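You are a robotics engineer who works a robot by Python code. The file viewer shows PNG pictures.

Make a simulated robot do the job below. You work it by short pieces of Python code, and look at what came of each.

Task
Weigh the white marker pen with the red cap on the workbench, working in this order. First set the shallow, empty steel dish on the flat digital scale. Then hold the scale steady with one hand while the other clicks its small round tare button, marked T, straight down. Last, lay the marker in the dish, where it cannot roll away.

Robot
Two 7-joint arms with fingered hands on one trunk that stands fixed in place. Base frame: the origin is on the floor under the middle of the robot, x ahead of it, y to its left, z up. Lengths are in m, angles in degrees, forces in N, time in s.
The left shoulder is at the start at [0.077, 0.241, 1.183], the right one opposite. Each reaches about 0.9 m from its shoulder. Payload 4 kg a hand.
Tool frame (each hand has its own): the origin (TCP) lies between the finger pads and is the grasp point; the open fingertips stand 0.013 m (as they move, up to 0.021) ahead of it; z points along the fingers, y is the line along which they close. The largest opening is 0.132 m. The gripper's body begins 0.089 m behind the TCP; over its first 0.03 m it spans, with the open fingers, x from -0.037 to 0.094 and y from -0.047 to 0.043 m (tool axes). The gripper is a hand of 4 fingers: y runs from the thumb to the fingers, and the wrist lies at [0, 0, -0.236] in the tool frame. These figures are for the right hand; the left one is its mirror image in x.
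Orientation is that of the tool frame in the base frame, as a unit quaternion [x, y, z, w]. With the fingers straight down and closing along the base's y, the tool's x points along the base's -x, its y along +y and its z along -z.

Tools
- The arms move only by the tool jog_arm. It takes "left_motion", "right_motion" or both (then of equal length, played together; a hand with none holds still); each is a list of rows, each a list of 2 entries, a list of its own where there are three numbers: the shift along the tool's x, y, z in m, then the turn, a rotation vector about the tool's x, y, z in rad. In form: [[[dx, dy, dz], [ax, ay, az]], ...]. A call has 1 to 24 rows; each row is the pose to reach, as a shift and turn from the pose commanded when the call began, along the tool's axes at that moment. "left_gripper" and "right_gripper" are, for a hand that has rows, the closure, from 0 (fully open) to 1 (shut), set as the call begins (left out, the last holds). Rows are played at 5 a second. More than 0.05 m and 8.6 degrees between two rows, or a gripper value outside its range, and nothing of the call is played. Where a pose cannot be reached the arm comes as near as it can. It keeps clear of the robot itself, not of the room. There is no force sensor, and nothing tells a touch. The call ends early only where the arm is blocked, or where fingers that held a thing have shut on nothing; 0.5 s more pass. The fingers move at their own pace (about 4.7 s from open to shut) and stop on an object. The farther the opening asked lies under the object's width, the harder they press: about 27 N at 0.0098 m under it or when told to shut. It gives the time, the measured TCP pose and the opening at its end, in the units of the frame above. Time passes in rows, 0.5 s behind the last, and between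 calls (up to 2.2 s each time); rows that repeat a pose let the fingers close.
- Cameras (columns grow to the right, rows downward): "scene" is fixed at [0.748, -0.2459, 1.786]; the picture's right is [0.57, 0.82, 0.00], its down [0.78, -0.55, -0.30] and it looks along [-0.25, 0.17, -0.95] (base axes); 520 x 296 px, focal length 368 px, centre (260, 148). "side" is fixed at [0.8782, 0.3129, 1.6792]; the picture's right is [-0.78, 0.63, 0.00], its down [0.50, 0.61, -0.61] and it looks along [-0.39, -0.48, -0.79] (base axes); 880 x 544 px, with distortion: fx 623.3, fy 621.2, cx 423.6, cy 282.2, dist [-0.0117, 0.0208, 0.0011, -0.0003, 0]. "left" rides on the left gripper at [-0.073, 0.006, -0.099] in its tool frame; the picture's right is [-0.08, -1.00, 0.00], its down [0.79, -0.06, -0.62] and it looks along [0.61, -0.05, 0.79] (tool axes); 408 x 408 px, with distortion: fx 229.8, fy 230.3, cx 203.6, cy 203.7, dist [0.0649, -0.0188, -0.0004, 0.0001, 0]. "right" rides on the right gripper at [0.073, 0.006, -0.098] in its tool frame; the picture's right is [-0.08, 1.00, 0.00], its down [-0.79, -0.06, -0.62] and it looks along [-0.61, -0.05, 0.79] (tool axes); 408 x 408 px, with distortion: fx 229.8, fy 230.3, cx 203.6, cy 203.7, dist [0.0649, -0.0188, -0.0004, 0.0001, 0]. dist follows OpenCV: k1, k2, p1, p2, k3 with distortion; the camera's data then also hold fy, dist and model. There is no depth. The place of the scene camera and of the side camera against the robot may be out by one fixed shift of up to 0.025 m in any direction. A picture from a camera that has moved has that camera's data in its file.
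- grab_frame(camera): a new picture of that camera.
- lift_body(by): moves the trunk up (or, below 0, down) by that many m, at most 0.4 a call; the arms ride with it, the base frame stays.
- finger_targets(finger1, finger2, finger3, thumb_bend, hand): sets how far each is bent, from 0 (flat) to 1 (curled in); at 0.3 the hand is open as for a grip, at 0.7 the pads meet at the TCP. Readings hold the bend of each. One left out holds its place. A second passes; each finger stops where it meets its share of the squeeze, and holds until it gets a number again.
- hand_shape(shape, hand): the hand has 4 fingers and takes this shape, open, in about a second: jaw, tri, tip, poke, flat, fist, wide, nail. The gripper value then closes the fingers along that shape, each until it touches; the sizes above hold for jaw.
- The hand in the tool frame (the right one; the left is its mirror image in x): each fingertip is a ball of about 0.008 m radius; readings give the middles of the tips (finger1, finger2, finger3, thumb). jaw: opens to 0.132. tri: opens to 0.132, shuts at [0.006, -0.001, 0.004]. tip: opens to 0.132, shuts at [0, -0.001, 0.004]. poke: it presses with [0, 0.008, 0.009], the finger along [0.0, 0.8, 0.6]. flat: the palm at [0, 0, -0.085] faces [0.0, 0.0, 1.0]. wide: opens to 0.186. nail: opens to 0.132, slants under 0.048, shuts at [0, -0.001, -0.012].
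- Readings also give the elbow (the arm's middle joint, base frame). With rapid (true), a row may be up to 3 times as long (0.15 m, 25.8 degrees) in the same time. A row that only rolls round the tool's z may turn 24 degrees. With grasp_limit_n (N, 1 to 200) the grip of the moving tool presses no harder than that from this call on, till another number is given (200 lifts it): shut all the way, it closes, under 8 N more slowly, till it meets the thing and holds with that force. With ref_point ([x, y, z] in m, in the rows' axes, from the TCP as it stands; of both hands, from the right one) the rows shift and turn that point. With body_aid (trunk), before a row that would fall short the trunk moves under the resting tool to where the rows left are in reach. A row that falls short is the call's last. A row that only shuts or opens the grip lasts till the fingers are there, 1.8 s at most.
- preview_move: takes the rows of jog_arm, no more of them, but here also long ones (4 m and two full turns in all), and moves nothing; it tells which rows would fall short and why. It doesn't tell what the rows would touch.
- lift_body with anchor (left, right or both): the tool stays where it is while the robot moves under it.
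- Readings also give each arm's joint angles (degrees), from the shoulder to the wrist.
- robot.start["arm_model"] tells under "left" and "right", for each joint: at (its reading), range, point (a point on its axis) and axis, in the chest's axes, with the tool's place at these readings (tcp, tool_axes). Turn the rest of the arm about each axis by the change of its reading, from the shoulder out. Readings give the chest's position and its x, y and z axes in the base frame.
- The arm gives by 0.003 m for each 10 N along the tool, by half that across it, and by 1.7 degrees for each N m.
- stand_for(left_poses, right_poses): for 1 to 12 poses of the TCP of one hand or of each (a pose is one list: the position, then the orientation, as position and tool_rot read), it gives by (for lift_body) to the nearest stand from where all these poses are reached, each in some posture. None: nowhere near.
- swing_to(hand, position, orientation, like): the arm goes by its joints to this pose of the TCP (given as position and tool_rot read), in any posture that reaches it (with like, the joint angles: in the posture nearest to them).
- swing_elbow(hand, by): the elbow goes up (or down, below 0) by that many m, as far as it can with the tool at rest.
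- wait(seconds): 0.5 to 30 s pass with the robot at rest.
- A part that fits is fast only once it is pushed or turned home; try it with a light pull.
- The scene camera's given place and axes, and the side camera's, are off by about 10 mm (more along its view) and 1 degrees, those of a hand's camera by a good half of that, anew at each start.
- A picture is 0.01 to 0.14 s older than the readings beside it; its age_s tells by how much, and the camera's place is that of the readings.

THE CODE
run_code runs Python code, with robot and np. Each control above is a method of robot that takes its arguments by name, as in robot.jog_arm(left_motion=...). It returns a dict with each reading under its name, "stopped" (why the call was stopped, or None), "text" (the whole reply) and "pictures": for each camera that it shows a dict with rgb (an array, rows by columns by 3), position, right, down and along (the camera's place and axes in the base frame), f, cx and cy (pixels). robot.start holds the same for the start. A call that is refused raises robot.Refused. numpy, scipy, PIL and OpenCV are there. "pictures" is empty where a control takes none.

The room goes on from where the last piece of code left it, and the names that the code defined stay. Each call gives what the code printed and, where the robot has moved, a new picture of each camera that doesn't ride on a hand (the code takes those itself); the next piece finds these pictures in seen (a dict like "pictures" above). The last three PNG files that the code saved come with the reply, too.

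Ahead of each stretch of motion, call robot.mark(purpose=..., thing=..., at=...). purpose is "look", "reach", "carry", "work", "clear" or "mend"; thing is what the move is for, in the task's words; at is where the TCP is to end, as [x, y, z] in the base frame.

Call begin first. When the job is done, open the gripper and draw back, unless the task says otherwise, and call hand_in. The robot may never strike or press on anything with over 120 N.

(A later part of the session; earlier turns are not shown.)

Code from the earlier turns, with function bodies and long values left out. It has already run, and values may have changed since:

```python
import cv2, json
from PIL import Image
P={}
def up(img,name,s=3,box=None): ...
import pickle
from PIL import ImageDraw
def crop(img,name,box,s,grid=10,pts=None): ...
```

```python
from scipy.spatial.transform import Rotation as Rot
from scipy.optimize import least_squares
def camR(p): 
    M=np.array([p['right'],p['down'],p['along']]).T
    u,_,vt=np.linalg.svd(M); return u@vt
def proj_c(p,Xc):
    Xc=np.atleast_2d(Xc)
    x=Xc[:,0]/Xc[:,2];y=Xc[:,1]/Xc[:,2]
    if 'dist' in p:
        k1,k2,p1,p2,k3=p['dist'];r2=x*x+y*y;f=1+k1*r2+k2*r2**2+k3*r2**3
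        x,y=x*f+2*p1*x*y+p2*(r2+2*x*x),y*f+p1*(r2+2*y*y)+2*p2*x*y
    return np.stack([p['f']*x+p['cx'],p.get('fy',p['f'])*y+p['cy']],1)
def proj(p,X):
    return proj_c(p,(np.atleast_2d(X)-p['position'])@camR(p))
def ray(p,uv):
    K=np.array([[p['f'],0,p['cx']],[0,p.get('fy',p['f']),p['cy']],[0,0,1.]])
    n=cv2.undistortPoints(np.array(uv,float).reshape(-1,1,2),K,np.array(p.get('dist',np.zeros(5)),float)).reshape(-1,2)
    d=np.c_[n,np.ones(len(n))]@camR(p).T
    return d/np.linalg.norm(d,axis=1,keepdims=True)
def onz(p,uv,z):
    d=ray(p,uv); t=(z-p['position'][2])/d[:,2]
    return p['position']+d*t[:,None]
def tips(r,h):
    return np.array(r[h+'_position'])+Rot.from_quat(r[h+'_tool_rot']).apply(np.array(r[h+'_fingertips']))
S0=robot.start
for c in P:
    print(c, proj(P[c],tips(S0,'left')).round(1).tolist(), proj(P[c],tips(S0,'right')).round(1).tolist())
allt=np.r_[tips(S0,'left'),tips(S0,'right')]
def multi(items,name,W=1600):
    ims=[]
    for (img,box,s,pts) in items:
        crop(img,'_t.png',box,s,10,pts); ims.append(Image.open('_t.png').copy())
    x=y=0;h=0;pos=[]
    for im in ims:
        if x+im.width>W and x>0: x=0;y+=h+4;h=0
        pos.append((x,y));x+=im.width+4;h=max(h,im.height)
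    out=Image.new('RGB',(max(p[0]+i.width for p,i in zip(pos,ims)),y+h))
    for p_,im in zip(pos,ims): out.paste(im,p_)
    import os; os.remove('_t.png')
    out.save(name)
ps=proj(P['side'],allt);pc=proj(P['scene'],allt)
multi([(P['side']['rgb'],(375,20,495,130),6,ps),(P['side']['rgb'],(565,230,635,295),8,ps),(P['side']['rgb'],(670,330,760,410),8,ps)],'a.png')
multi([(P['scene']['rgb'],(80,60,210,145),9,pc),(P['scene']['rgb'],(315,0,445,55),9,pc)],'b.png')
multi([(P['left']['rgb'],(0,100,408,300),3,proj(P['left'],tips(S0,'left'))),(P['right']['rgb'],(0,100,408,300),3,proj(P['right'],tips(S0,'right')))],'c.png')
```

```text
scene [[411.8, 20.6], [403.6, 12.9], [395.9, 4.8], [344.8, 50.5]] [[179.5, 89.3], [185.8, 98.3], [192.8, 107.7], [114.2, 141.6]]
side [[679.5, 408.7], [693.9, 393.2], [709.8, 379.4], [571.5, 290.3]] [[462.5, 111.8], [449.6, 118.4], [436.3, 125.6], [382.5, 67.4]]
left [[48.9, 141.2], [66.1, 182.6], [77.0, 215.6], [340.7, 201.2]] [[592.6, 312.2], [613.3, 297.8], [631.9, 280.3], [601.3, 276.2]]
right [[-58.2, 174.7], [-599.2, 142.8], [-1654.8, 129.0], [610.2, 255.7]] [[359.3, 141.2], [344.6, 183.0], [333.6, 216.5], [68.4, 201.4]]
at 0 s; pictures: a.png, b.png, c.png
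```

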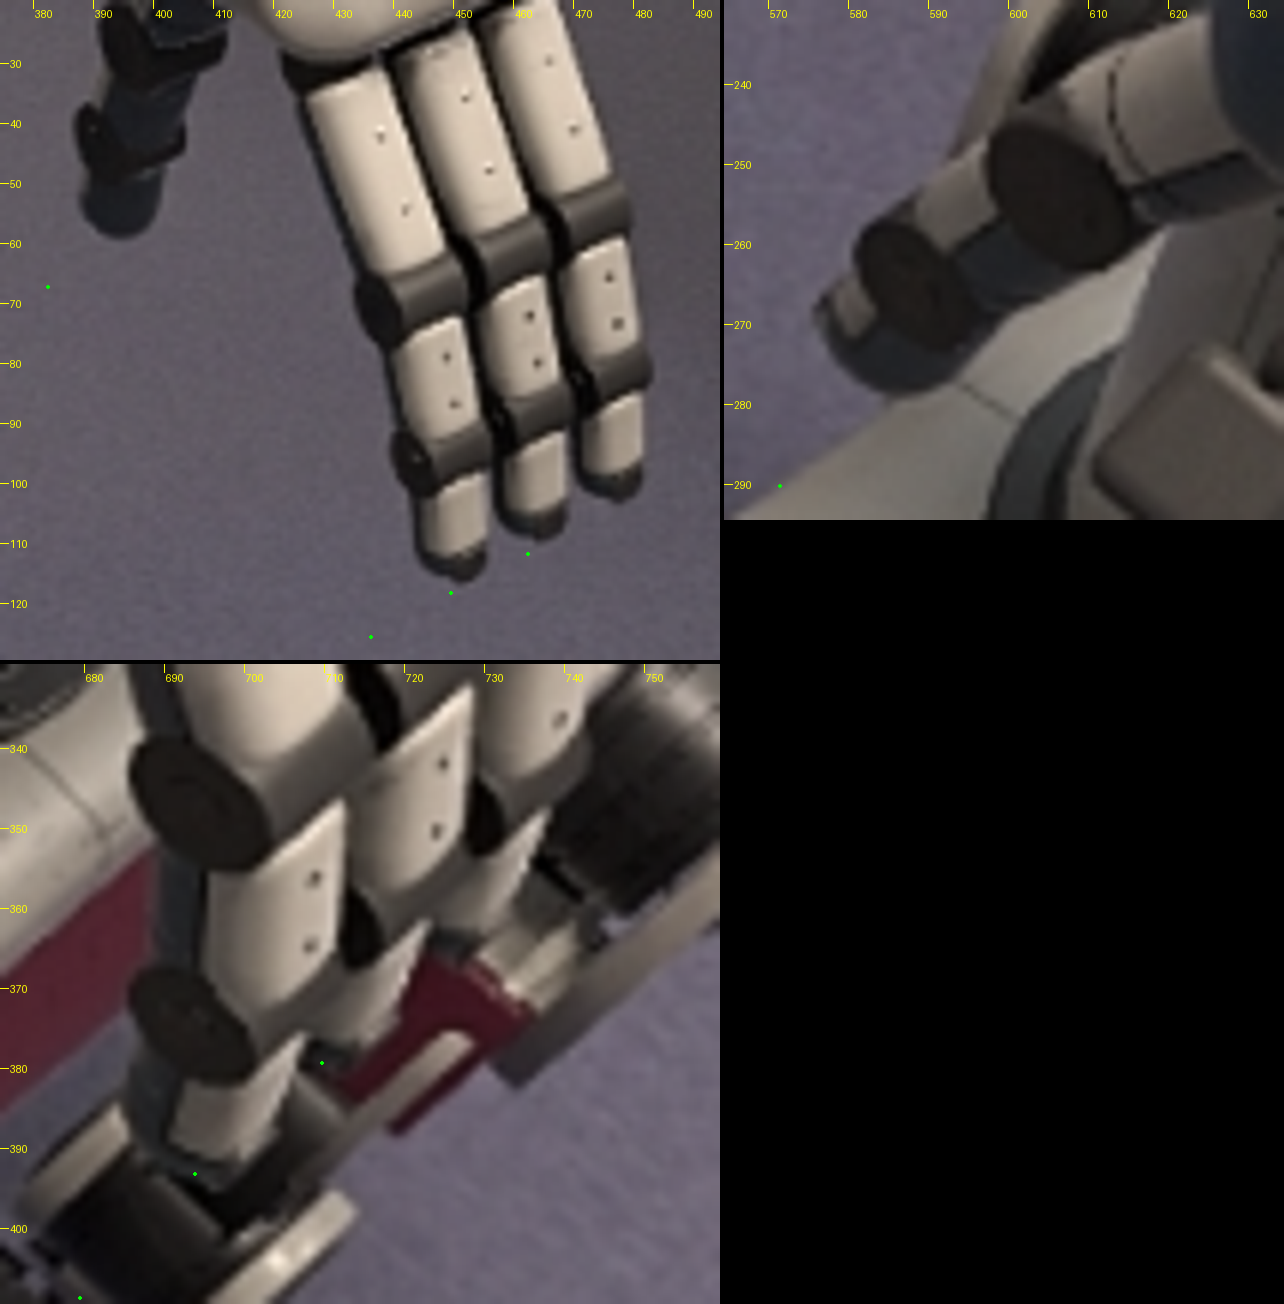

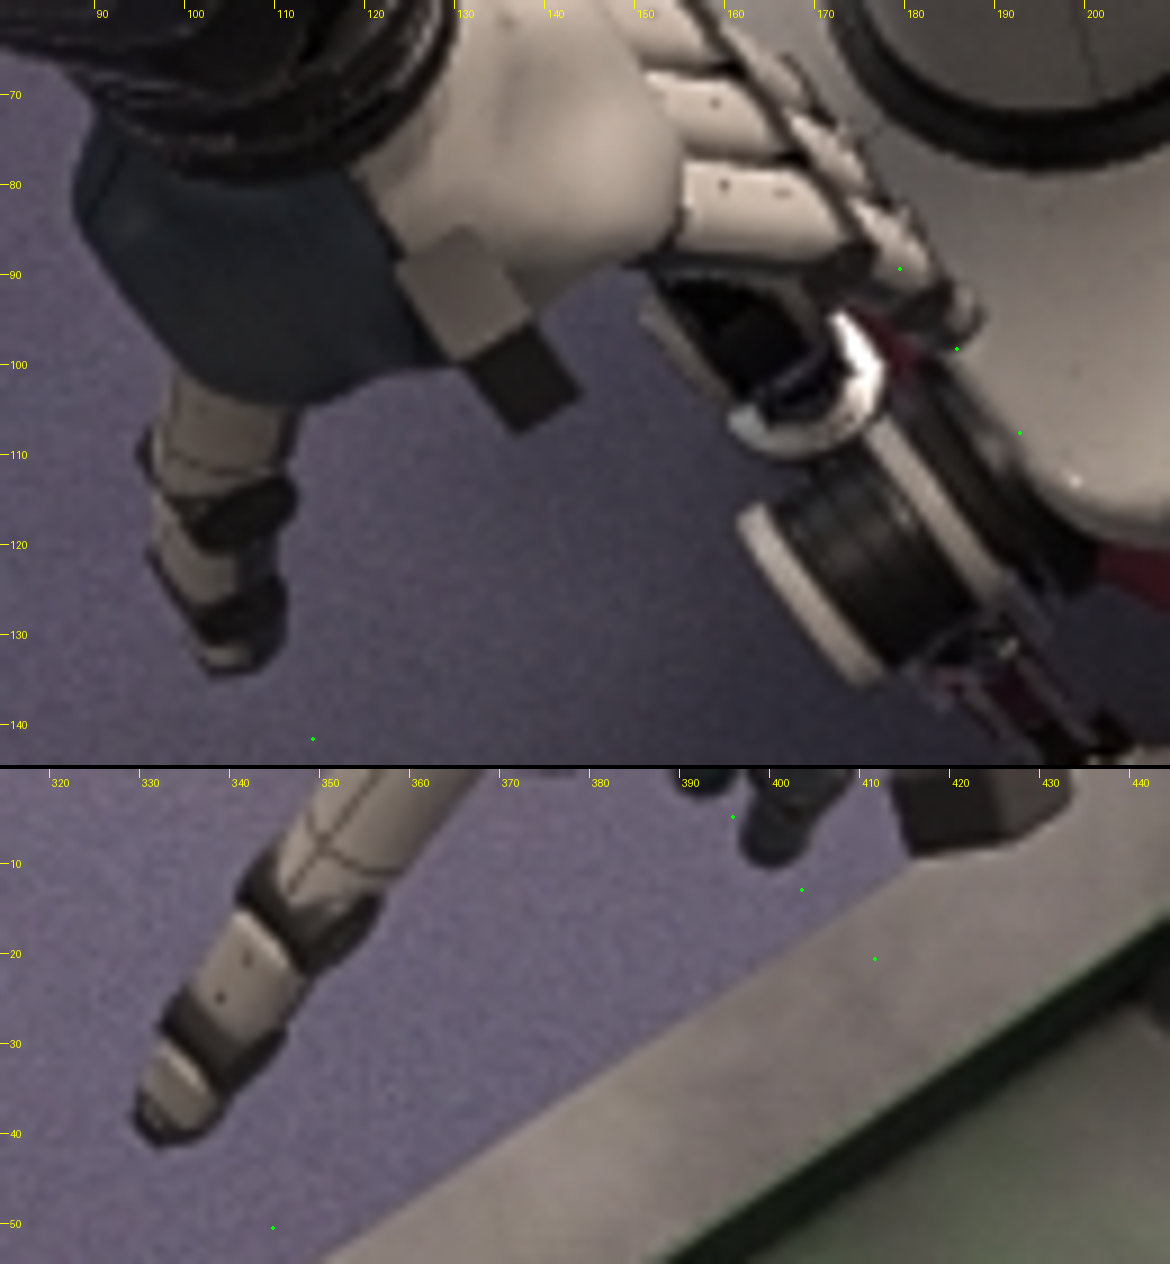

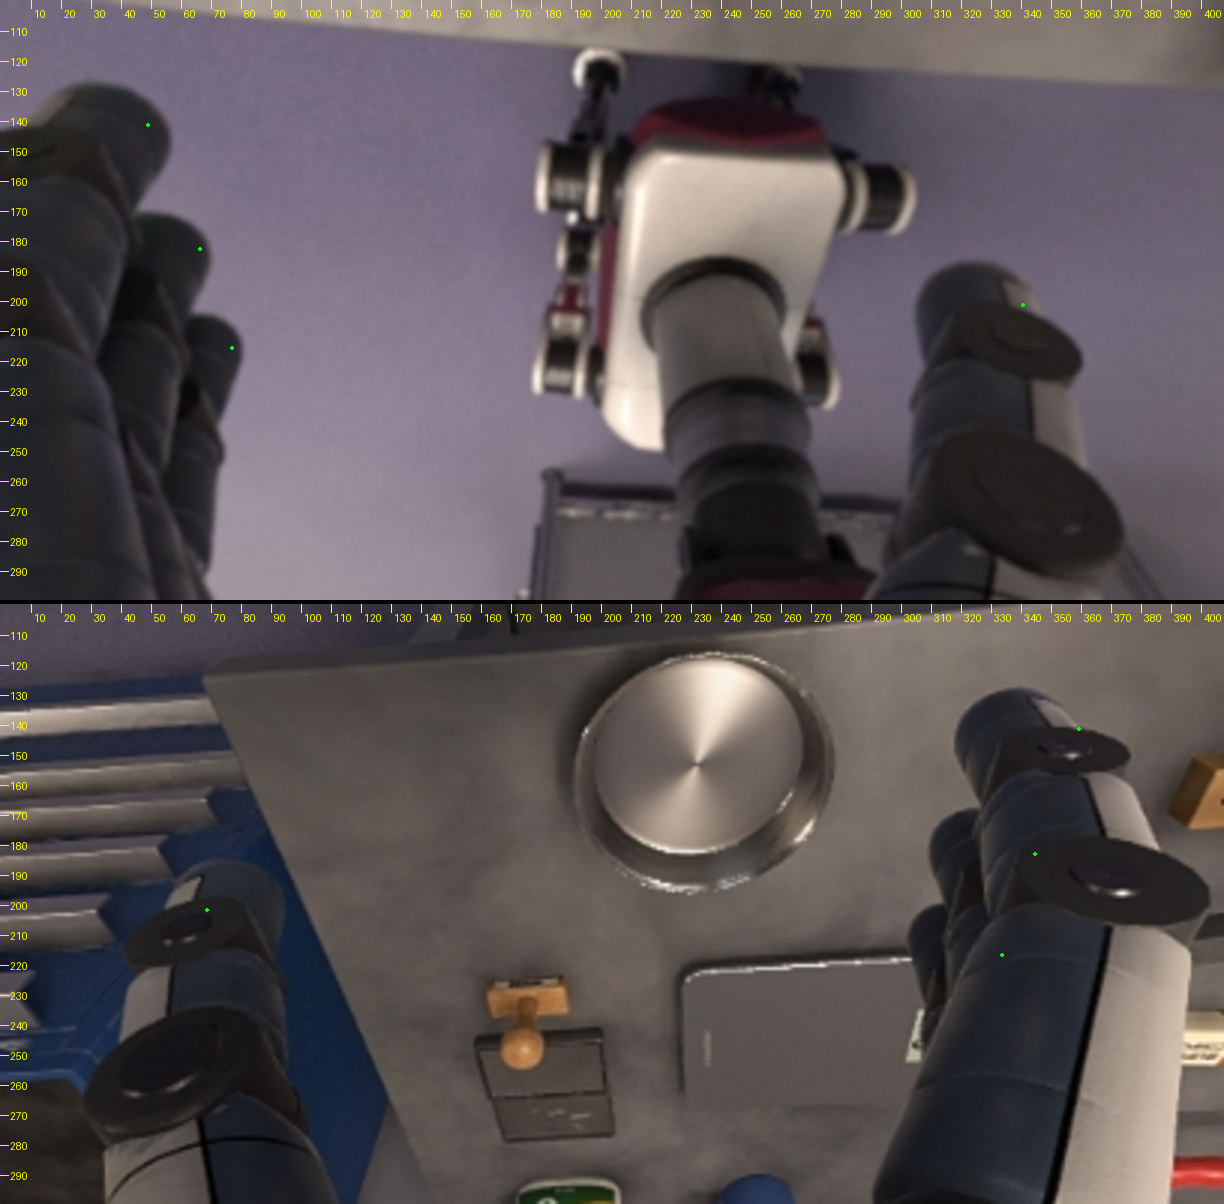

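```python
# frames: name -> (camera, picture, tool pose or None)
FR={}
def addframe(n,c,p,r):
    FR[n]=dict(cam=c,p=p,Rt=Rot.from_quat(r[c+'_tool_rot']).as_matrix() if c in('left','right') else np.eye(3))
for c in P: addframe(c+'0',c,P[c],S0)
OBS={ 'side0':dict(tc=(332.5,159.5),dish=(392.25,261.5),ball=(241.75,248.5),T=(357.5,408.3),d1=(337.75,413.5),d2=(347,425.75),d3=(309.5,452.5),d4=(300,439.5),ink=(205.3,262.8),
   s1=(425.7,453.1),s2=(412.7,466.5),s3=(513.9,538.9),h1=(504.3,415.9),h2=(514.7,426.7),h3=(525.3,437.9),h4=(536.1,449.1),b1=(507.7,400.7),b2=(486.5,416.9),b3=(576.9,471.7),b4=(556.1,490.3),mj=(566.5,415.8),me=(614,464.2)),
 'scene0':dict(tc=(102.7,219.7),dish=(214.8,174.8),ball=(209.2,272.8),T=(321.5,195),d1=(325,206.5),d2=(331.8,201.3),d3=(347.7,220.8),d4=(340.7,226.7),ink=(243.2,277.3),
   h1=(326.6,118.9),h2=(332.6,114.8),h3=(338.6,110.6),h4=(344.5,106.5),b1=(318.2,116.6),b2=(327.1,127.9),b3=(355.6,90.2),b4=(364.6,100.9),s1=(348.4,159.4),s2=(354.8,166.4),s3=(395.4,128.4),mj=(324,90.3),me=(348.7,74.3)),
 'left0':dict(h1=(266.9,31.4),h2=(251.75,30),h3=(236.5,28.6),h4=(221.1,27.1),b1=(274,51),b2=(282.5,12.4),b3=(178.4,42.3),b4=(178.9,2.3),mj=(221.6,87.8),me=(163.6,81.5)),
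 'right0':dict(tc=(67.5,124.5),dish=(231.75,152.75),ball=(173.5,247.5),ink=(200.3,243.3),d4=(301.5,252))}
TL,TR=tips(S0,'left'),tips(S0,'right')
KN=[('side0',TR[2],(449.7,110.5),1),('side0',TR[1],(463.6,104),1),('side0',TR[0],(476.3,97.7),1),('side0',TR[3],(394.5,53.2),1),('side0',TL[3],(585.3,270.1),1.5),('side0',TL[0],(693.9,386.5),2),
 ('scene0',TR[3],(106.2,129.7),1),('scene0',TL[3],(333.9,36.6),1),('scene0',TL[0],(400.3,6.8),1),('scene0',TR[2],(184.5,94.2),1.5),
 ('left0',TL[0],(37,144.5),3),('left0',TL[1],(54,184.5),3),('left0',TL[2],(66.5,217),3),('left0',TL[3],(322,201),3),
 ('right0',TR[0],(336,144.5),3),('right0',TR[1],(324,182),3),('right0',TR[2],(315,212.5),3),('right0',TR[3],(77,199.5),3)]
CI={'scene':0,'side':1,'left':2,'right':3}
def corr(fr,x):
    p=dict(fr['p']);i=CI[fr['cam']];t=x[6*i:6*i+3];w=x[6*i+3:6*i+6]
    R=camR(p)
    pos=p['position']+R@t+(x[24:27] if i<2 else 0)
    R2=R@Rot.from_rotvec(w).as_matrix()
    p['position']=pos;p['right'],p['down'],p['along']=R2.T
    return p
def tri(items):
    A=np.zeros((3,3));b=np.zeros(3)
    for p,uv in items:
        d=ray(p,uv)[0];M=np.eye(3)-np.outer(d,d);A+=M;b+=M@p['position']
    return np.linalg.solve(A,b)
LEVEL=[['h1','h2','h3','h4','b1','b2','b3','b4'],['d1','d2','d3','d4'],['s1','s2','s3']]
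EXTRA=[lambda pts,C:[(pts['dish'][2]-pts['tc'][2]-0.002)/0.0015,(pts['mj'][2]-pts['tc'][2]-0.009)/0.0015,(pts['me'][2]-pts['tc'][2]-0.0085)/0.0015]]
def BA(verbose=True):
    global XC,PT,CAM
    names=sorted({k for o in OBS.values() for k in o if sum(k in q for q in OBS.values())>1})
    x0=np.r_[XC if 'XC' in globals() else np.zeros(27)]
    x0=np.r_[x0,np.concatenate([tri([(corr(FR[f],x0),o[k][:2]) for f,o in OBS.items() if k in o]) for k in names])]
    def res(x,show=False):
        pts={k:x[27+3*i:30+3*i] for i,k in enumerate(names)}
        C={f:corr(FR[f],x) for f in FR}
        r=[]
        for f,o in OBS.items():
            ks=[k for k in o if k in pts]
            e=proj(C[f],np.array([pts[k] for k in ks]))-np.array([o[k][:2] for k in ks])
            sg=np.array([o[k][2] if len(o[k])>2 else 0.5 for k in ks])
            if show: print(f,{k:tuple(v.round(1).tolist()) for k,v in zip(ks,e)})
            r+=list((e/sg[:,None]).ravel())
        for f,X,uv,s in KN:
            e=proj(C[f],X)[0]-uv
            if show: print(f,e.round(1),end='; ')
            r+=list(e/s)
        for i in range(4):
            sp=np.array([0.007,0.007,0.012])*(1 if i<2 else 0.6);sr=np.radians(0.7)*(1 if i<2 else 0.6)
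            r+=list(x[6*i:6*i+3]/sp)+list(x[6*i+3:6*i+6]/sr)
        r+=list(x[24:27]/0.013)
        for g in LEVEL:
            z=np.array([pts[k][2] for k in g if k in pts]);r+=list((z-z.mean())/0.0004)
        for e in EXTRA: r+=list(e(pts,C))
        return np.array(r)
    s=least_squares(res,x0,x_scale=0.01,loss='soft_l1',f_scale=2)
    XC=s.x[:27];PT={k:s.x[27+3*i:30+3*i] for i,k in enumerate(names)};CAM={f:corr(FR[f],XC) for f in FR}
    sd=np.sqrt(np.diag(np.linalg.inv(s.jac.T@s.jac)))
    if verbose:
        res(s.x,True);print('\ncost',s.cost)
        for c,i in CI.items(): print(c,(XC[6*i:6*i+3]*1000).round(1),np.degrees(XC[6*i+3:6*i+6]).round(2))
        print('shift',XC[24:27].round(4))
        for i,k in enumerate(names): print(k,PT[k].round(4),(sd[27+3*i:30+3*i]*1000).round(1))
BA()
```

```text
side0 {'tc': (-0.5, -0.5), 'dish': (-0.3, 0.5), 'ball': (-0.0, -0.5), 'T': (0.0, -0.0), 'd1': (-0.2, 0.1), 'd2': (-0.2, -0.1), 'd3': (-0.0, -0.1), 'd4': (-0.1, 0.1), 'ink': (14.9, 0.7), 's1': (-0.0, 0.0), 's2': (-0.1, -0.3), 's3': (-0.5, 0.6), 'h1': (0.1, 0.1), 'h2': (0.0, 0.1), 'h3': (-0.0, -0.0), 'h4': (-0.0, 0.0), 'b1': (-0.1, -0.2), 'b2': (0.1, -0.2), 'b3': (0.3, -0.0), 'b4': (-0.0, -0.1), 'mj': (-0.1, -0.3), 'me': (0.3, -0.0)}
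scene0 {'tc': (0.4, -0.6), 'dish': (-0.5, 0.1), 'ball': (0.4, 0.4), 'T': (0.0, 0.1), 'd1': (-0.2, -0.3), 'd2': (0.1, -0.4), 'd3': (0.1, -0.1), 'd4': (-0.1, -0.2), 'ink': (-0.7, 1.3), 'h1': (0.2, 0.2), 'h2': (0.1, 0.1), 'h3': (0.1, 0.2), 'h4': (0.1, 0.2), 'b1': (-0.4, -0.2), 'b2': (0.1, -0.1), 'b3': (-0.1, 0.2), 'b4': (0.3, 0.2), 's1': (-0.1, -0.1), 's2': (0.7, -0.2), 's3': (-6.4, -5.7), 'mj': (0.2, 0.2), 'me': (0.4, 0.1)}
left0 {'h1': (0.2, 0.1), 'h2': (0.1, 0.1), 'h3': (-0.0, 0.1), 'h4': (-0.0, 0.1), 'b1': (-0.3, -0.2), 'b2': (0.1, -0.1), 'b3': (0.1, -0.1), 'b4': (-0.0, 0.1), 'mj': (-0.3, 0.0), 'me': (0.4, -0.0)}
right0 {'tc': (-0.0, 0.0), 'dish': (0.2, -0.5), 'ball': (0.3, -0.5), 'ink': (-0.2, 37.0), 'd4': (-0.1, -0.2)}
side0 [0.1 0.2]; side0 [-0.7 -0.4]; side0 [-0.7 -0.4]; side0 [1.  0.5]; side0 [1.1 0.3]; side0 [ 0.6 -1.6]; scene0 [-0.3 -0.9]; scene0 [0.4 0.4]; scene0 [-0.2  0.5]; scene0 [-0.5  0.4]; left0 [-1.5 -0.4]; left0 [ 0.1 -0. ]; left0 [-0.4 -0.3]; left0 [1.3 0. ]; right0 [-1.7  1.3]; right0 [-0.4  0.2]; right0 [ 0.6 -0.3]; right0 [ 0.8 -1.1]; 
cost 270.7216540574816
scene [-3.2  4.6 -5.4] [-0.11  0.71  0.68]
side [ 0.7  5.9 -5.1] [-0.21  0.06 -0.21]
left [ 6.6 -0.9 -2.9] [-0.25  0.44  0.35]
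right [  2.1   1.2 -14.9] [-0.31  0.28 -0.03]
shift [ 0.0219 -0.0025 -0.0057]
T [ 0.7339 -0.0338  0.9029] [1.6 1.3 2.8]
b1 [0.5692 0.0857 0.9063] [1.5 1.1 2.2]
b2 [0.6075 0.0856 0.9062] [1.5 1.1 2.2]
b3 [0.5691 0.2129 0.9063] [1.6 1.2 2.2]
b4 [0.6071 0.2127 0.9063] [1.5 1.2 2.2]
ball [ 0.7271 -0.3467  0.9472] [1.6 1.6 2.4]
d1 [ 0.7594 -0.0443  0.9026] [1.7 1.2 2.4]
d2 [ 0.7596 -0.0222  0.9025] [1.7 1.2 2.4]
d3 [ 0.8182 -0.0216  0.9025] [1.7 1.3 2.4]
d4 [ 0.8186 -0.0442  0.9026] [1.7 1.3 2.4]
dish [ 0.5389 -0.2157  0.8948] [1.5 1.2 2.1]
h1 [0.5883 0.0998 0.9063] [1.5 1.  2.2]
h2 [0.5883 0.1196 0.9063] [1.5 1.  2.2]
h3 [0.5884 0.1394 0.9063] [1.5 1.1 2.2]
h4 [0.5884 0.1592 0.9063] [1.5 1.1 2.2]
ink [ 0.7772 -0.293   0.9986] [2.3 1.6 3. ]
me [0.5204 0.2348 0.897 ] [1.7 1.3 2.6]
mj [0.5188 0.1492 0.8976] [1.7 1.1 2.6]
s1 [0.7033 0.0748 0.9081] [1.6 1.1 2.6]
s2 [0.727  0.0778 0.908 ] [1.7 1.2 2.6]
s3 [0.6896 0.2222 0.9082] [1.9 1.4 2.6]
tc [ 0.4721 -0.4917  0.8889] [1.8 2.4 2.5]
at 0 s; pictures: none, as the robot has not moved
```

```python
for o in OBS.values():
    o.pop('ink',None);o.pop('s3',None)
BA()
def cc(box,s,pts): return [(X/s+box[0]-0.5,Y/s+box[1]-0.5) for X,Y in pts]
rim={'side0':cc((180,140),4,[(662,440),(680,388),(720,348),(780,317),(850,308),(925,320),(985,352),(1022,398),(1033,445),(1012,515),(975,556),(920,582),(855,591),(790,585),(730,560),(680,510)]),
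'scene0':cc((90,130),6,[(750,74),(822,92),(885,138),(920,195),(927,240),(920,302),(875,380),(810,425),(740,438),(670,428),(610,388),(568,325),(556,254),(575,190),(620,125),(665,93)]),
'right0':cc((50,80),4,[(567,300),(581,248),(640,180),(700,151),(750,145),(815,160),(880,210),(910,290),(880,380),(830,425),(770,455),(715,463),(650,448),(600,400)])}
bot={'side0':cc((180,140),4,[(695,490),(712,440),(760,398),(830,375),(900,379),(948,397),(995,440),(1005,490)]),
'scene0':cc((90,130),6,[(594,275),(640,170),(755,124),(860,165),(907,265),(865,372),(750,423),(640,383)]),
'right0':cc((50,80),4,[(594,300),(620,370),(680,406),(730,411),(790,393),(848,342),(870,270),(850,200)])}
def fitcirc(obs,x0):
    def res(x):
        return np.concatenate([np.linalg.norm(onz(CAM[f],uv,x[2])[:,:2]-x[:2],axis=1)-x[3] for f,uv in obs.items()])
    s=least_squares(res,x0);return s.x.round(4),np.std(s.fun).round(4)
print('rim',fitcirc(rim,[.54,-.215,.92,.08]));print('bot',fitcirc(bot,[.54,-.215,.89,.06]))
zs=PT['d1'][2]
print(onz(CAM['side0'],cc((180,140),4,[(515,712),(650,872),(790,1042),(782,1112),(620,1225),(450,1345),(362,1335),(230,1140),(106,955),(125,882),(280,787),(435,697)]),zs).round(4))
print(onz(CAM['scene0'],cc((90,130),6,[(995,597),(1350,330),(1420,335),(1630,605),(1620,678),(1260,962),(1195,958),(985,668)]),zs).round(4))
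print('marker',onz(CAM['left0'],cc((110,0),8,[(430,656),(1150,735),(500,610),(500,712),(880,650),(880,757),(1000,660),(1000,775)]),0.8975).round(4))
print('T edge',onz(CAM['side0'],cc((180,140),4,[(686,1076),(739,1076),(712,1051),(712,1102)]),zs).round(4))
print('edge',onz(CAM['left0'],cc((110,0),8,[(0,862),(1600,992)]),0.889).round(4))
```

```text
side0 {'tc': (-0.1, -0.5), 'dish': (-0.1, 0.6), 'ball': (0.3, -0.2), 'T': (0.1, -0.0), 'd1': (-0.1, 0.2), 'd2': (-0.2, -0.0), 'd3': (0.0, -0.0), 'd4': (0.1, 0.1), 's1': (0.0, 0.2), 's2': (-0.1, -0.2), 'h1': (0.1, 0.2), 'h2': (-0.0, 0.1), 'h3': (-0.1, 0.0), 'h4': (-0.1, 0.1), 'b1': (-0.1, -0.2), 'b2': (0.1, -0.1), 'b3': (0.2, -0.0), 'b4': (-0.1, -0.0), 'mj': (-0.2, -0.2), 'me': (0.2, 0.0)}
scene0 {'tc': (0.4, -0.4), 'dish': (-0.6, 0.2), 'ball': (0.3, 0.7), 'T': (0.1, 0.1), 'd1': (-0.3, -0.2), 'd2': (0.1, -0.3), 'd3': (0.1, 0.1), 'd4': (-0.3, -0.0), 'h1': (0.1, 0.1), 'h2': (0.1, 0.0), 'h3': (0.1, 0.1), 'h4': (0.0, 0.1), 'b1': (-0.4, -0.2), 'b2': (0.1, -0.2), 'b3': (-0.1, -0.0), 'b4': (0.2, 0.0), 's1': (-0.4, 0.0), 's2': (0.3, -0.1), 'mj': (0.1, 0.2), 'me': (0.3, -0.1)}
left0 {'h1': (0.2, 0.1), 'h2': (0.1, 0.1), 'h3': (-0.0, 0.1), 'h4': (-0.0, 0.1), 'b1': (-0.3, -0.2), 'b2': (0.1, -0.1), 'b3': (0.1, -0.2), 'b4': (-0.0, 0.1), 'mj': (-0.3, 0.0), 'me': (0.4, -0.1)}
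right0 {'tc': (-0.1, 0.2), 'dish': (0.1, -0.3), 'ball': (0.1, -0.1), 'd4': (-0.1, 0.3)}
side0 [0.  0.3]; side0 [-0.7 -0.3]; side0 [-0.8 -0.3]; side0 [0.9 0.6]; side0 [0.8 0.6]; side0 [ 0.  -1.4]; scene0 [-0.5 -0.6]; scene0 [0.3 0.2]; scene0 [-0.4  0.2]; scene0 [-0.6  0.5]; left0 [-1.5 -0.4]; left0 [0.1 0. ]; left0 [-0.4 -0.3]; left0 [1.2 0.1]; right0 [-0.7  0.8]; right0 [0.5 0.2]; right0 [ 1.3 -0. ]; right0 [-0.5 -0.9]; 
cost 21.13757087818512
scene [-3.1  5.  -4.7] [-0.16  0.74  0.76]
side [ 1.   5.2 -5.9] [-0.31 -0.03 -0.16]
left [ 6.6 -0.8 -3. ] [-0.2   0.42  0.34]
right [  2.4   1.4 -13.7] [-0.16  0.23 -0.03]
shift [ 0.0208 -0.0025 -0.005 ]
T [ 0.7343 -0.034   0.9026] [1.6 1.3 2.8]
b1 [0.5694 0.0857 0.906 ] [1.5 1.  2.2]
b2 [0.6077 0.0856 0.9059] [1.4 1.  2.2]
b3 [0.5694 0.2131 0.906 ] [1.6 1.2 2.2]
b4 [0.6073 0.2128 0.906 ] [1.5 1.2 2.2]
ball [ 0.7271 -0.3473  0.9464] [1.6 1.6 2.3]
d1 [ 0.7596 -0.0447  0.9017] [1.7 1.2 2.4]
d2 [ 0.7599 -0.0226  0.9016] [1.7 1.2 2.4]
d3 [ 0.8186 -0.022   0.9016] [1.7 1.3 2.4]
d4 [ 0.8188 -0.0447  0.9016] [1.7 1.3 2.4]
dish [ 0.5389 -0.2159  0.894 ] [1.5 1.2 2.1]
h1 [0.5885 0.0998 0.906 ] [1.5 1.  2.2]
h2 [0.5886 0.1196 0.906 ] [1.5 1.  2.2]
h3 [0.5886 0.1395 0.906 ] [1.5 1.1 2.2]
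h4 [0.5886 0.1593 0.906 ] [1.5 1.1 2.2]
me [0.5206 0.235  0.8965] [1.7 1.3 2.6]
mj [0.519  0.1493 0.8971] [1.6 1.1 2.6]
s1 [0.7033 0.0744 0.9062] [1.6 1.1 2.6]
s2 [0.7271 0.0775 0.9061] [1.6 1.2 2.6]
tc [ 0.472  -0.4919  0.8883] [1.8 2.4 2.5]
rim (array([ 0.5387, -0.2154,  0.9237,  0.0738]), np.float64(0.0012))
bot (array([ 0.5389, -0.2155,  0.8952,  0.0633]), np.float64(0.0008))
[[ 0.7059 -0.2032  0.9017]
 [ 0.7056 -0.1138  0.9017]
 [ 0.7062 -0.028   0.9017]
 [ 0.7237 -0.0087  0.9017]
 [ 0.7883 -0.0094  0.9017]
 [ 0.8525 -0.0097  0.9017]
 [ 0.8726 -0.03    0.9017]
 [ 0.873  -0.1156  0.9017]
 [ 0.8732 -0.2051  0.9017]
 [ 0.8543 -0.2278  0.9017]
 [ 0.7912 -0.2288  0.9017]
 [ 0.7257 -0.2279  0.9017]]
[[ 0.7055 -0.2104  0.9017]
 [ 0.7038 -0.0313  0.9017]
 [ 0.7221 -0.0095  0.9017]
 [ 0.854  -0.0107  0.9017]
 [ 0.8729 -0.032   0.9017]
 [ 0.8721 -0.2084  0.9017]
 [ 0.8567 -0.2272  0.9017]
 [ 0.7251 -0.2294  0.9017]]
marker [[0.5206 0.2359 0.8975]
 [0.5176 0.1003 0.8975]
 [0.529  0.223  0.8975]
 [0.5124 0.2232 0.8975]
 [0.5281 0.1532 0.8975]
 [0.5103 0.151  0.8975]
 [0.5281 0.1308 0.8975]
 [0.5089 0.1275 0.8975]]
T edge [[ 0.7412 -0.0398  0.9017]
 [ 0.7272 -0.0285  0.9017]
 [ 0.729  -0.0419  0.9017]
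 [ 0.7399 -0.0264  0.9017]]
edge [[ 0.4748  0.3239  0.889 ]
 [ 0.4733 -0.0066  0.889 ]]
at 0 s; pictures: none, as the robot has not moved
```

```python
R0=Rot.from_quat([0,1,0,0])
def ori(yaw=0,fwd=0,side=0):
    # yaw about base z; then lean the fingers toward +y (side) and +x (fwd)
    return Rot.from_euler('y',-fwd,degrees=True)*Rot.from_euler('x',side,degrees=True)*Rot.from_euler('z',yaw,degrees=True)*R0
def pose(p,R): return [float(v) for v in p]+[float(v) for v in R.as_quat()]
def sf(**k):
    try:
        r=robot.stand_for(**k);return r['text'] if isinstance(r,dict) else r
    except Exception as e: return 'ERR '+str(e)
for nm,p,o in [('pick',(0.539,-0.2155,0.905),(0,0,0)),('place',(0.789,-0.14,0.92),(0,0,0)),('place',(0.789,-0.14,0.92),(0,10,0)),('place',(0.789,-0.14,0.92),(0,20,0)),('place',(0.789,-0.14,0.92),(90,0,0)),('place',(0.789,-0.14,0.92),(-90,0,0)),
  ('hold',(0.789,-0.185,0.892),(90,0,0)),('hold',(0.789,-0.185,0.892),(-90,0,0)),('hold',(0.789,-0.185,0.892),(90,0,20)),('hold',(0.789,-0.185,0.892),(-90,0,20)),('hold',(0.789,-0.185,0.892),(-90,0,40)),('rim',(0.715,-0.14,0.925),(90,0,0))]:
    print(nm,o,sf(right_poses=[pose(p,ori(*o))]))
for nm,p,o in [('T',(0.734,-0.034,0.915),(0,0,0)),('T',(0.734,-0.034,0.915),(0,15,-10)),('T',(0.734,-0.034,0.915),(-90,0,0)),('T',(0.734,-0.034,0.915),(90,0,0)),('mk',(0.519,0.168,0.9),(90,0,0)),('mk',(0.519,0.168,0.9),(-90,0,0)),('lay',(0.789,-0.14,0.93),(0,0,0)),('lay',(0.789,-0.14,0.93),(90,20,0)),('lay',(0.789,-0.14,0.93),(-90,20,0))]:
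    print(nm,o,sf(left_poses=[pose(p,ori(*o))]))
```

```text
pick (0, 0, 0) by: 0.0
place (0, 0, 0) by: None
place (0, 10, 0) by: -0.1
place (0, 20, 0) by: -0.1
place (90, 0, 0) by: None
place (-90, 0, 0) by: None
hold (90, 0, 0) by: None
hold (-90, 0, 0) by: None
hold (90, 0, 20) by: None
hold (-90, 0, 20) by: None
hold (-90, 0, 40) by: None
rim (90, 0, 0) by: -0.1
T (0, 0, 0) by: None
T (0, 15, -10) by: -0.1
T (-90, 0, 0) by: None
T (90, 0, 0) by: None
mk (90, 0, 0) by: 0.0
mk (-90, 0, 0) by: 0.0
lay (0, 0, 0) by: None
lay (90, 20, 0) by: None
lay (-90, 20, 0) by: None
at 0 s; pictures: scene, side
```

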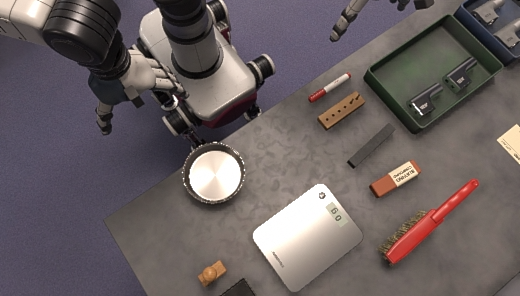

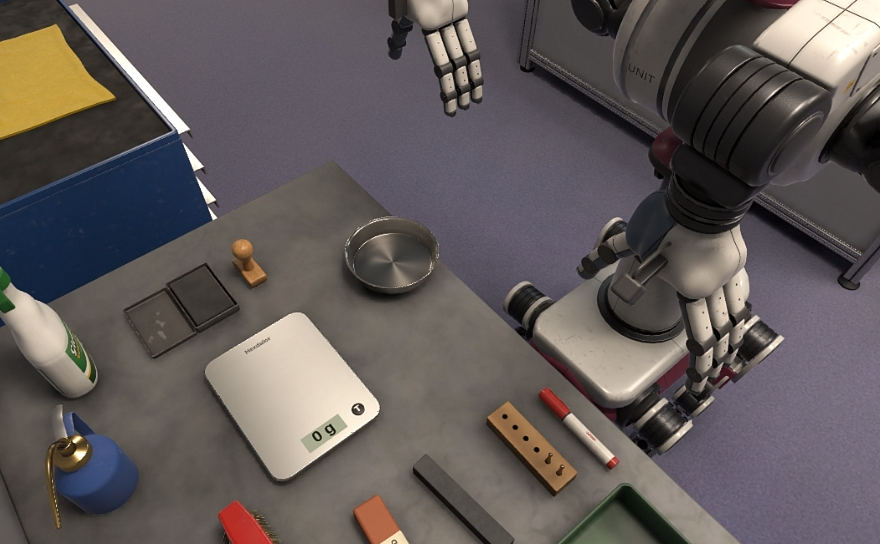

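```python
import time
t=time.time()
for x in [0.68,0.70,0.72,0.73,0.74,0.75,0.76,0.77,0.78]:
    print(x,sf(right_poses=[pose((x,-0.2,0.895),ori(0,0,0))]),sf(right_poses=[pose((x,-0.2,0.895),ori(90,0,0))]))
for f in [5,8,10,13,16,20,25,30]:
    print('hold',f,[sf(right_poses=[pose((0.789,-0.185,0.892),ori(y,f,s))]) for y in(90,-90) for s in (0,15)])
for f in [10,15,20,25,30,35,40]:
    print('T',f,[sf(left_poses=[pose((0.734,-0.034,0.91),ori(0,f,s))]) for s in (0,-15)], 'lay',[sf(left_poses=[pose((0.785,-0.135,0.925),ori(0,f,s))]) for s in (0,-15,-25)])
print(time.time()-t)
```

```text
0.68 by: -0.1 by: -0.1
0.7 by: -0.1 by: -0.1
0.72 by: -0.1 by: -0.1
0.73 by: -0.1 by: -0.1
0.74 by: -0.1 by: -0.1
0.75 by: -0.1 by: -0.1
0.76 by: -0.1 by: -0.1
0.77 by: None by: None
0.78 by: None by: None
hold 5 ['by: None', 'by: -0.1', 'by: None', 'by: -0.1']
hold 8 ['by: -0.1', 'by: -0.1', 'by: -0.1', 'by: -0.1']
hold 10 ['by: -0.1', 'by: -0.1', 'by: -0.1', 'by: -0.1']
hold 13 ['by: -0.1', 'by: -0.1', 'by: -0.1', 'by: -0.1']
hold 16 ['by: -0.1', 'by: -0.1', 'by: -0.1', 'by: -0.1']
hold 20 ['by: -0.1', 'by: -0.1', 'by: -0.1', 'by: -0.1']
hold 25 ['by: -0.1', 'by: -0.1', 'by: -0.1', 'by: -0.1']
hold 30 ['by: -0.1', 'by: -0.1', 'by: -0.1', 'by: -0.1']
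T 10 ['by: -0.1', 'by: -0.1'] lay ['by: None', 'by: None', 'by: None']
T 15 ['by: -0.1', 'by: -0.1'] lay ['by: None', 'by: None', 'by: None']
T 20 ['by: -0.1', 'by: -0.1'] lay ['by: None', 'by: None', 'by: None']
T 25 ['by: -0.1', 'by: -0.1'] lay ['by: None', 'by: None', 'by: None']
T 30 ['by: -0.1', 'by: -0.1'] lay ['by: None', 'by: -0.1', 'by: None']
T 35 ['by: -0.1', 'by: -0.1'] lay ['by: None', 'by: -0.1', 'by: None']
T 40 ['by: -0.1', 'by: -0.1'] lay ['by: None', 'by: None', 'by: -0.1']
10.53725814819336
at 0 s; pictures: scene, side
```

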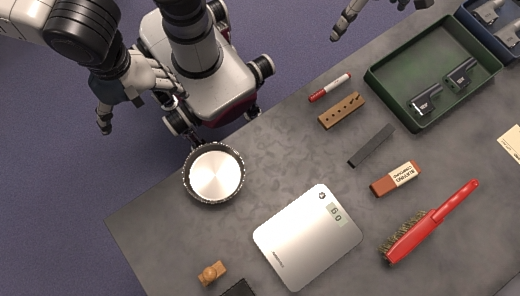

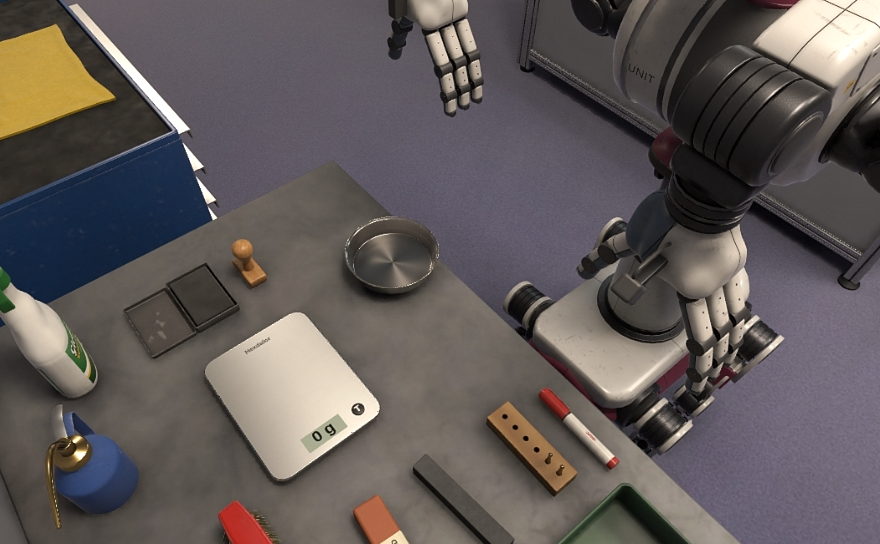

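```python
CMD={h:(np.array(S0[h+'_position']),Rot.from_quat(S0[h+'_tool_rot'])) for h in('left','right')}
def rel(h,poses,base=None):
    p0,Q=base or CMD[h]
    return [[Q.inv().apply(np.array(p)-p0).tolist(),(Q.inv()*R).as_rotvec().tolist()] for p,R in poses]
def pv(h,poses):
    try: return robot.preview_move(**{h+'_motion':rel(h,poses)})['text']
    except Exception as e: return 'ERR '+str(e)
for x in [0.62,0.66,0.76,0.789,0.81,0.83,0.85]:
    print(x,pv('right',[((x,-0.185,0.895),ori(0,0,0))]))
print(pv('left',[((0.785,-0.135,0.925),ori(0,0,0))]))
print(pv('left',[((0.785,-0.135,0.925),ori(0,15,0))]))
print(pv('left',[((0.734,-0.034,0.915),ori(0,0,0))]))
for x in [0.62,0.64,0.65,0.66,0.67]:
    print(x,sf(right_poses=[pose((x,-0.2,0.895),ori(0,0,0))]))
AM=S0['arm_model']
def fk(h,q,cp,cA,full=False):
    m=AM[h];R=np.eye(3);t=np.zeros(3);pts=[]
    for i in range(7):
        a=np.array(m['axis'][i]);a=a/np.linalg.norm(a);p=np.array(m['point'][i])
        pts.append(R@p+t)
        Ri=Rot.from_rotvec(a*np.radians(q[i]-m['at'][i])).as_matrix()
        t=t+R@(p-Ri@p);R=R@Ri
    tcp=R@np.array(m['tcp'])+t;A=R@np.array(m['tool_axes']).T
    C=np.array(cA).T
    if full: return [C@p+cp for p in pts]
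    return C@tcp+cp,C@A
print(fk('right',S0['right_joint angles'],np.array(S0['chest position']),S0['chest axes']))
print(np.round(fk('right',S0['right_joint angles'],np.array(S0['chest position']),S0['chest axes'],True),3))
```

```text
0.62 every row is in reach
right fingertips at the last pose, as now bent (base frame): [[0.596, -0.112, 0.89], [0.619, -0.112, 0.89], [0.642, -0.112, 0.89], [0.619, -0.261, 0.891]]
0.66 every row is in reach
right fingertips at the last pose, as now bent (base frame): [[0.636, -0.112, 0.89], [0.659, -0.112, 0.889], [0.682, -0.112, 0.889], [0.659, -0.261, 0.891]]
0.76 right hand would fall short: row 1 (row 1: the arm is stretched; short by 0.029 m and 0.0 degrees; the last pose is in reach with the trunk moved by -0.15 m; with body_aid the robot looks for a place from which the rows are in reach)
right fingertips at the last pose, as now bent (base frame): [[0.736, -0.112, 0.889], [0.759, -0.112, 0.889], [0.782, -0.112, 0.889], [0.759, -0.261, 0.89]]
0.789 right hand would fall short: row 1 (row 1: the arm is stretched; short by 0.063 m and 0.0 degrees; the last pose is in reach with the trunk moved by -0.1 m; with body_aid the robot looks for a place from which the rows are in reach)
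right fingertips at the last pose, as now bent (base frame): [[0.765, -0.112, 0.889], [0.788, -0.112, 0.889], [0.811, -0.112, 0.889], [0.788, -0.261, 0.89]]
0.81 right hand would fall short: row 1 (row 1: the arm is stretched; short by 0.088 m and 0.0 degrees; the last pose is in reach with the trunk moved by -0.15 m; with body_aid the robot looks for a place from which the rows are in reach)
right fingertips at the last pose, as now bent (base frame): [[0.786, -0.112, 0.889], [0.809, -0.112, 0.889], [0.832, -0.112, 0.889], [0.809, -0.261, 0.89]]
0.83 right hand would fall short: row 1 (row 1: the arm is stretched; short by 0.111 m and 0.0 degrees; the last pose is in reach with the trunk moved by -0.15 m; with body_aid the robot looks for a place from which the rows are in reach)
right fingertips at the last pose, as now bent (base frame): [[0.806, -0.112, 0.889], [0.829, -0.112, 0.889], [0.852, -0.112, 0.889], [0.829, -0.261, 0.89]]
0.85 right hand would fall short: row 1 (row 1: the arm is stretched; short by 0.133 m and 0.0 degrees; no clear posture reaches the last pose from here; with body_aid the robot looks for a place from which the rows are in reach)
right fingertips at the last pose, as now bent (base frame): [[0.826, -0.112, 0.889], [0.849, -0.112, 0.889], [0.872, -0.112, 0.889], [0.849, -0.261, 0.89]]
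left hand would fall short: row 1 (row 1: the arm would meet the robot's body; short by 0.19 m and 0.0 degrees; no clear posture reaches the last pose from here; with body_aid the robot looks for a place from which the rows are in reach)
left fingertips at the last pose, as now bent (base frame): [[0.808, -0.06, 0.921], [0.785, -0.06, 0.921], [0.762, -0.06, 0.921], [0.785, -0.21, 0.922]]
left hand would fall short: row 1 (row 1: the arm would meet the robot's body; short by 0.144 m and 4.0 degrees; no clear posture reaches the last pose from here; with body_aid the robot looks for a place from which the rows are in reach)
left fingertips at the last pose, as now bent (base frame): [[0.808, -0.06, 0.927], [0.786, -0.06, 0.921], [0.764, -0.06, 0.915], [0.786, -0.21, 0.922]]
left hand would fall short: row 1 (row 1: the arm is stretched; short by 0.074 m and 0.0 degrees; the last pose is in reach with the trunk moved by -0.15 m; with body_aid the robot looks for a place from which the rows are in reach)
left fingertips at the last pose, as now bent (base frame): [[0.757, 0.041, 0.911], [0.734, 0.041, 0.911], [0.711, 0.041, 0.911], [0.734, -0.109, 0.912]]
0.62 by: -0.1
0.64 by: -0.1
0.65 by: -0.1
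0.66 by: -0.1
0.67 by: -0.1
(array([ 0.4277438 , -0.26188211,  1.17323925]), array([[-1.00003930e+00,  7.51365558e-04, -7.64223303e-06],
       [ 6.83794607e-04,  9.99999201e-01, -1.05909347e-03],
       [ 6.94807975e-06, -1.07826547e-03, -1.00003901e+00]]))
[[ 0.076 -0.169  1.184]
 [ 0.076 -0.24   1.184]
 [ 0.098 -0.309  1.257]
 [ 0.176 -0.456  1.433]
 [ 0.268 -0.403  1.441]
 [ 0.428 -0.262  1.41 ]
 [ 0.428 -0.262  1.355]]
at 0 s; pictures: scene, side
```

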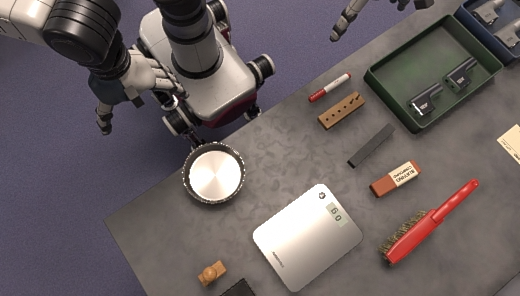

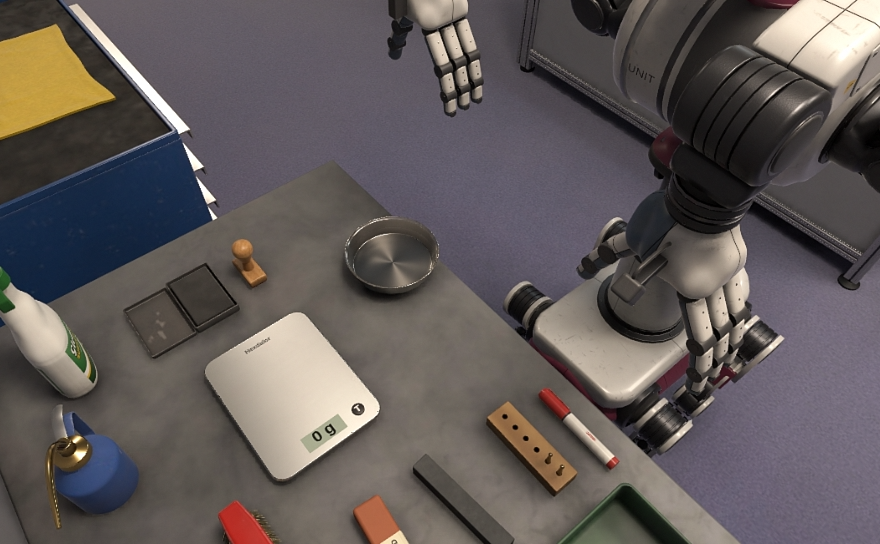

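```python
def show(r):
    print('stopped',r['stopped'],'t',r['clock'])
    for h in('left','right'):
        print(h,r[h+'_position'],r[h+'_tool_rot'],'open',r[h+'_opening'],r[h+'_shape'],r[h+'_bend'],'q',r[h+'_joint angles'],'elbow',r[h+'_elbow'])
        print('   tips',r[h+'_fingertips'])
    print('chest',r['chest position'],r['chest axes'][0],r['trunk travel left (down, up)'])
robot.mark(purpose='reach',thing='steel dish',at=[0.539,-0.2155,0.90])
r=robot.lift_body(by=-0.11);show(r)
if r['stopped'] is None and r['left_position'][2]>1.055 and r['right_position'][2]>1.05:
    r=robot.lift_body(by=-0.055);show(r)
print(r['text'])
LAST=r
```

```text
stopped None t 1.9
left [0.5707, 0.1876, 0.9501] [-0.001, 0.991, 0.008, -0.131] open 0.132 jaw [0.28, 0.3, 0.3, 0.3] q [170.2, -5.8, 3.6, 92.8, 3.7, -69.3, 94.2] elbow [0.3587, 0.2069, 1.3382]
   tips [[-0.0226, 0.0764, 0.0032], [-0.0001, 0.0733, 0.0047], [0.0232, 0.0738, 0.0049], [-0.0001, -0.076, 0.0038]]
right [0.4261, -0.2629, 1.0643] [0.001, 1.0, 0.0, 0.001] open 0.1319 jaw [0.3, 0.3, 0.3, 0.3] q [169.6, 60.6, 70.3, 124.4, 129.1, 100.2, 152.7] elbow [0.2667, -0.5285, 1.2242]
   tips [[0.0229, 0.0736, 0.0051], [0.0003, 0.0737, 0.0049], [-0.023, 0.0743, 0.005], [0.0006, -0.0744, 0.0038]]
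chest [0.1299, 0.0006, 1.0755] [0.9213, -0.0001, -0.3889] [-0.086, 0.265]
clock: 1.9
left_position: [0.5707, 0.1876, 0.9501]
left_tool_rot: [-0.001, 0.991, 0.008, -0.131]
left_opening: 0.132
left_shape: jaw
left_bend: [0.28, 0.3, 0.3, 0.3]
left_fingertips: [[-0.0226, 0.0764, 0.0032], [-0.0001, 0.0733, 0.0047], [0.0232, 0.0738, 0.0049], [-0.0001, -0.076, 0.0038]]
left_joint angles: [170.2, -5.8, 3.6, 92.8, 3.7, -69.3, 94.2]
left_elbow: [0.3587, 0.2069, 1.3382]
right_position: [0.4261, -0.2629, 1.0643]
right_tool_rot: [0.001, 1.0, 0.0, 0.001]
right_opening: 0.1319
right_shape: jaw
right_bend: [0.3, 0.3, 0.3, 0.3]
right_fingertips: [[0.0229, 0.0736, 0.0051], [0.0003, 0.0737, 0.0049], [-0.023, 0.0743, 0.005], [0.0006, -0.0744, 0.0038]]
right_joint angles: [169.6, 60.6, 70.3, 124.4, 129.1, 100.2, 152.7]
right_elbow: [0.2667, -0.5285, 1.2242]
trunk travel left (down, up): [-0.086, 0.265]
chest position: [0.1299, 0.0006, 1.0755]
chest axes: [[0.9213, -0.0001, -0.3889], [0.0, 1.0, -0.0002], [0.3889, 0.0002, 0.9213]]
the left hand was carried 0.05 m aside
at 2 s; pictures: scene, side
```

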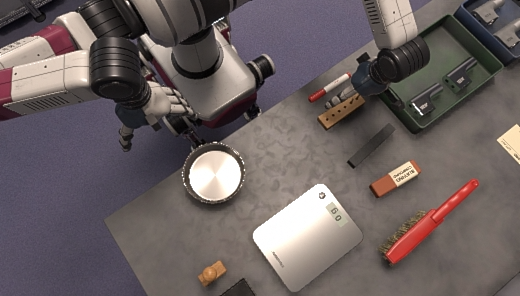

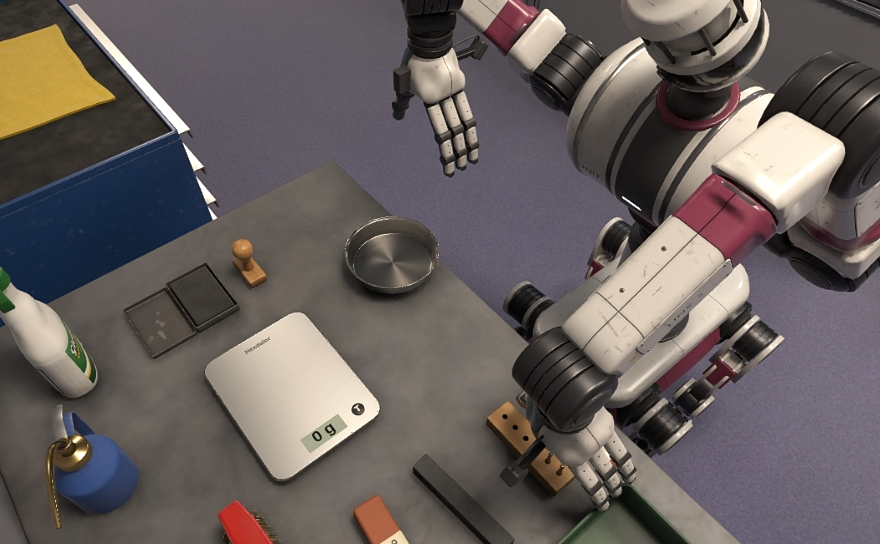

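```python
print(tips(r,'left').round(4))
def grab(n,cams=('scene','side','left','right')):
    out={}
    for c in cams:
        q=robot.grab_frame(camera=c);addframe(c+n,c,q['pictures'][c],LAST);CAM[c+n]=corr(FR[c+n],XC);out[c]=q['pictures'][c]['rgb']
    return out
g=grab('1');S1=LAST
def sync(r,hands=('left','right')):
    for h in hands: CMD[h]=(np.array(r[h+'_position']),Rot.from_quat(r[h+'_tool_rot']))
sync(r)
multi([(P['scene']['rgb'],(290,0,520,150),3,None),(g['scene'],(290,0,520,150),3,proj(CAM['scene1'],tips(r,'left'))),(P['side']['rgb'],(470,370,720,544),3,None),(g['side'],(470,370,720,544),3,proj(CAM['side1'],tips(r,'left')))],'a.png')
up(g['left'],'b.png',2);up(g['right'],'c.png',2)
print('tray corner',tri([(CAM['side0'],cc((400,340),5,[(1125,720)])[0]),(CAM['scene0'],cc((290,10),7,[(552,410)])[0]),(CAM['left0'],cc((110,0),8,[(215,490)])[0])]))
p0,Q=CMD['left']
print(pv('left',[(p0+[0,0,dz],Q) for dz in (0.01,0.03,0.06,0.1,0.14)]))
```

```text
[[0.5917 0.2641 0.9424]
 [0.5696 0.261  0.9467]
 [0.547  0.2614 0.9526]
 [0.5698 0.1117 0.9452]]
tray corner [0.54906387 0.26314327 0.93902561]
every row is in reach
left fingertips at the last pose, as now bent (base frame): [[0.594, 0.265, 1.075], [0.572, 0.263, 1.081], [0.55, 0.263, 1.087], [0.572, 0.113, 1.082]]
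at 2 s; pictures: scene, side, a.png, b.png, c.png
```

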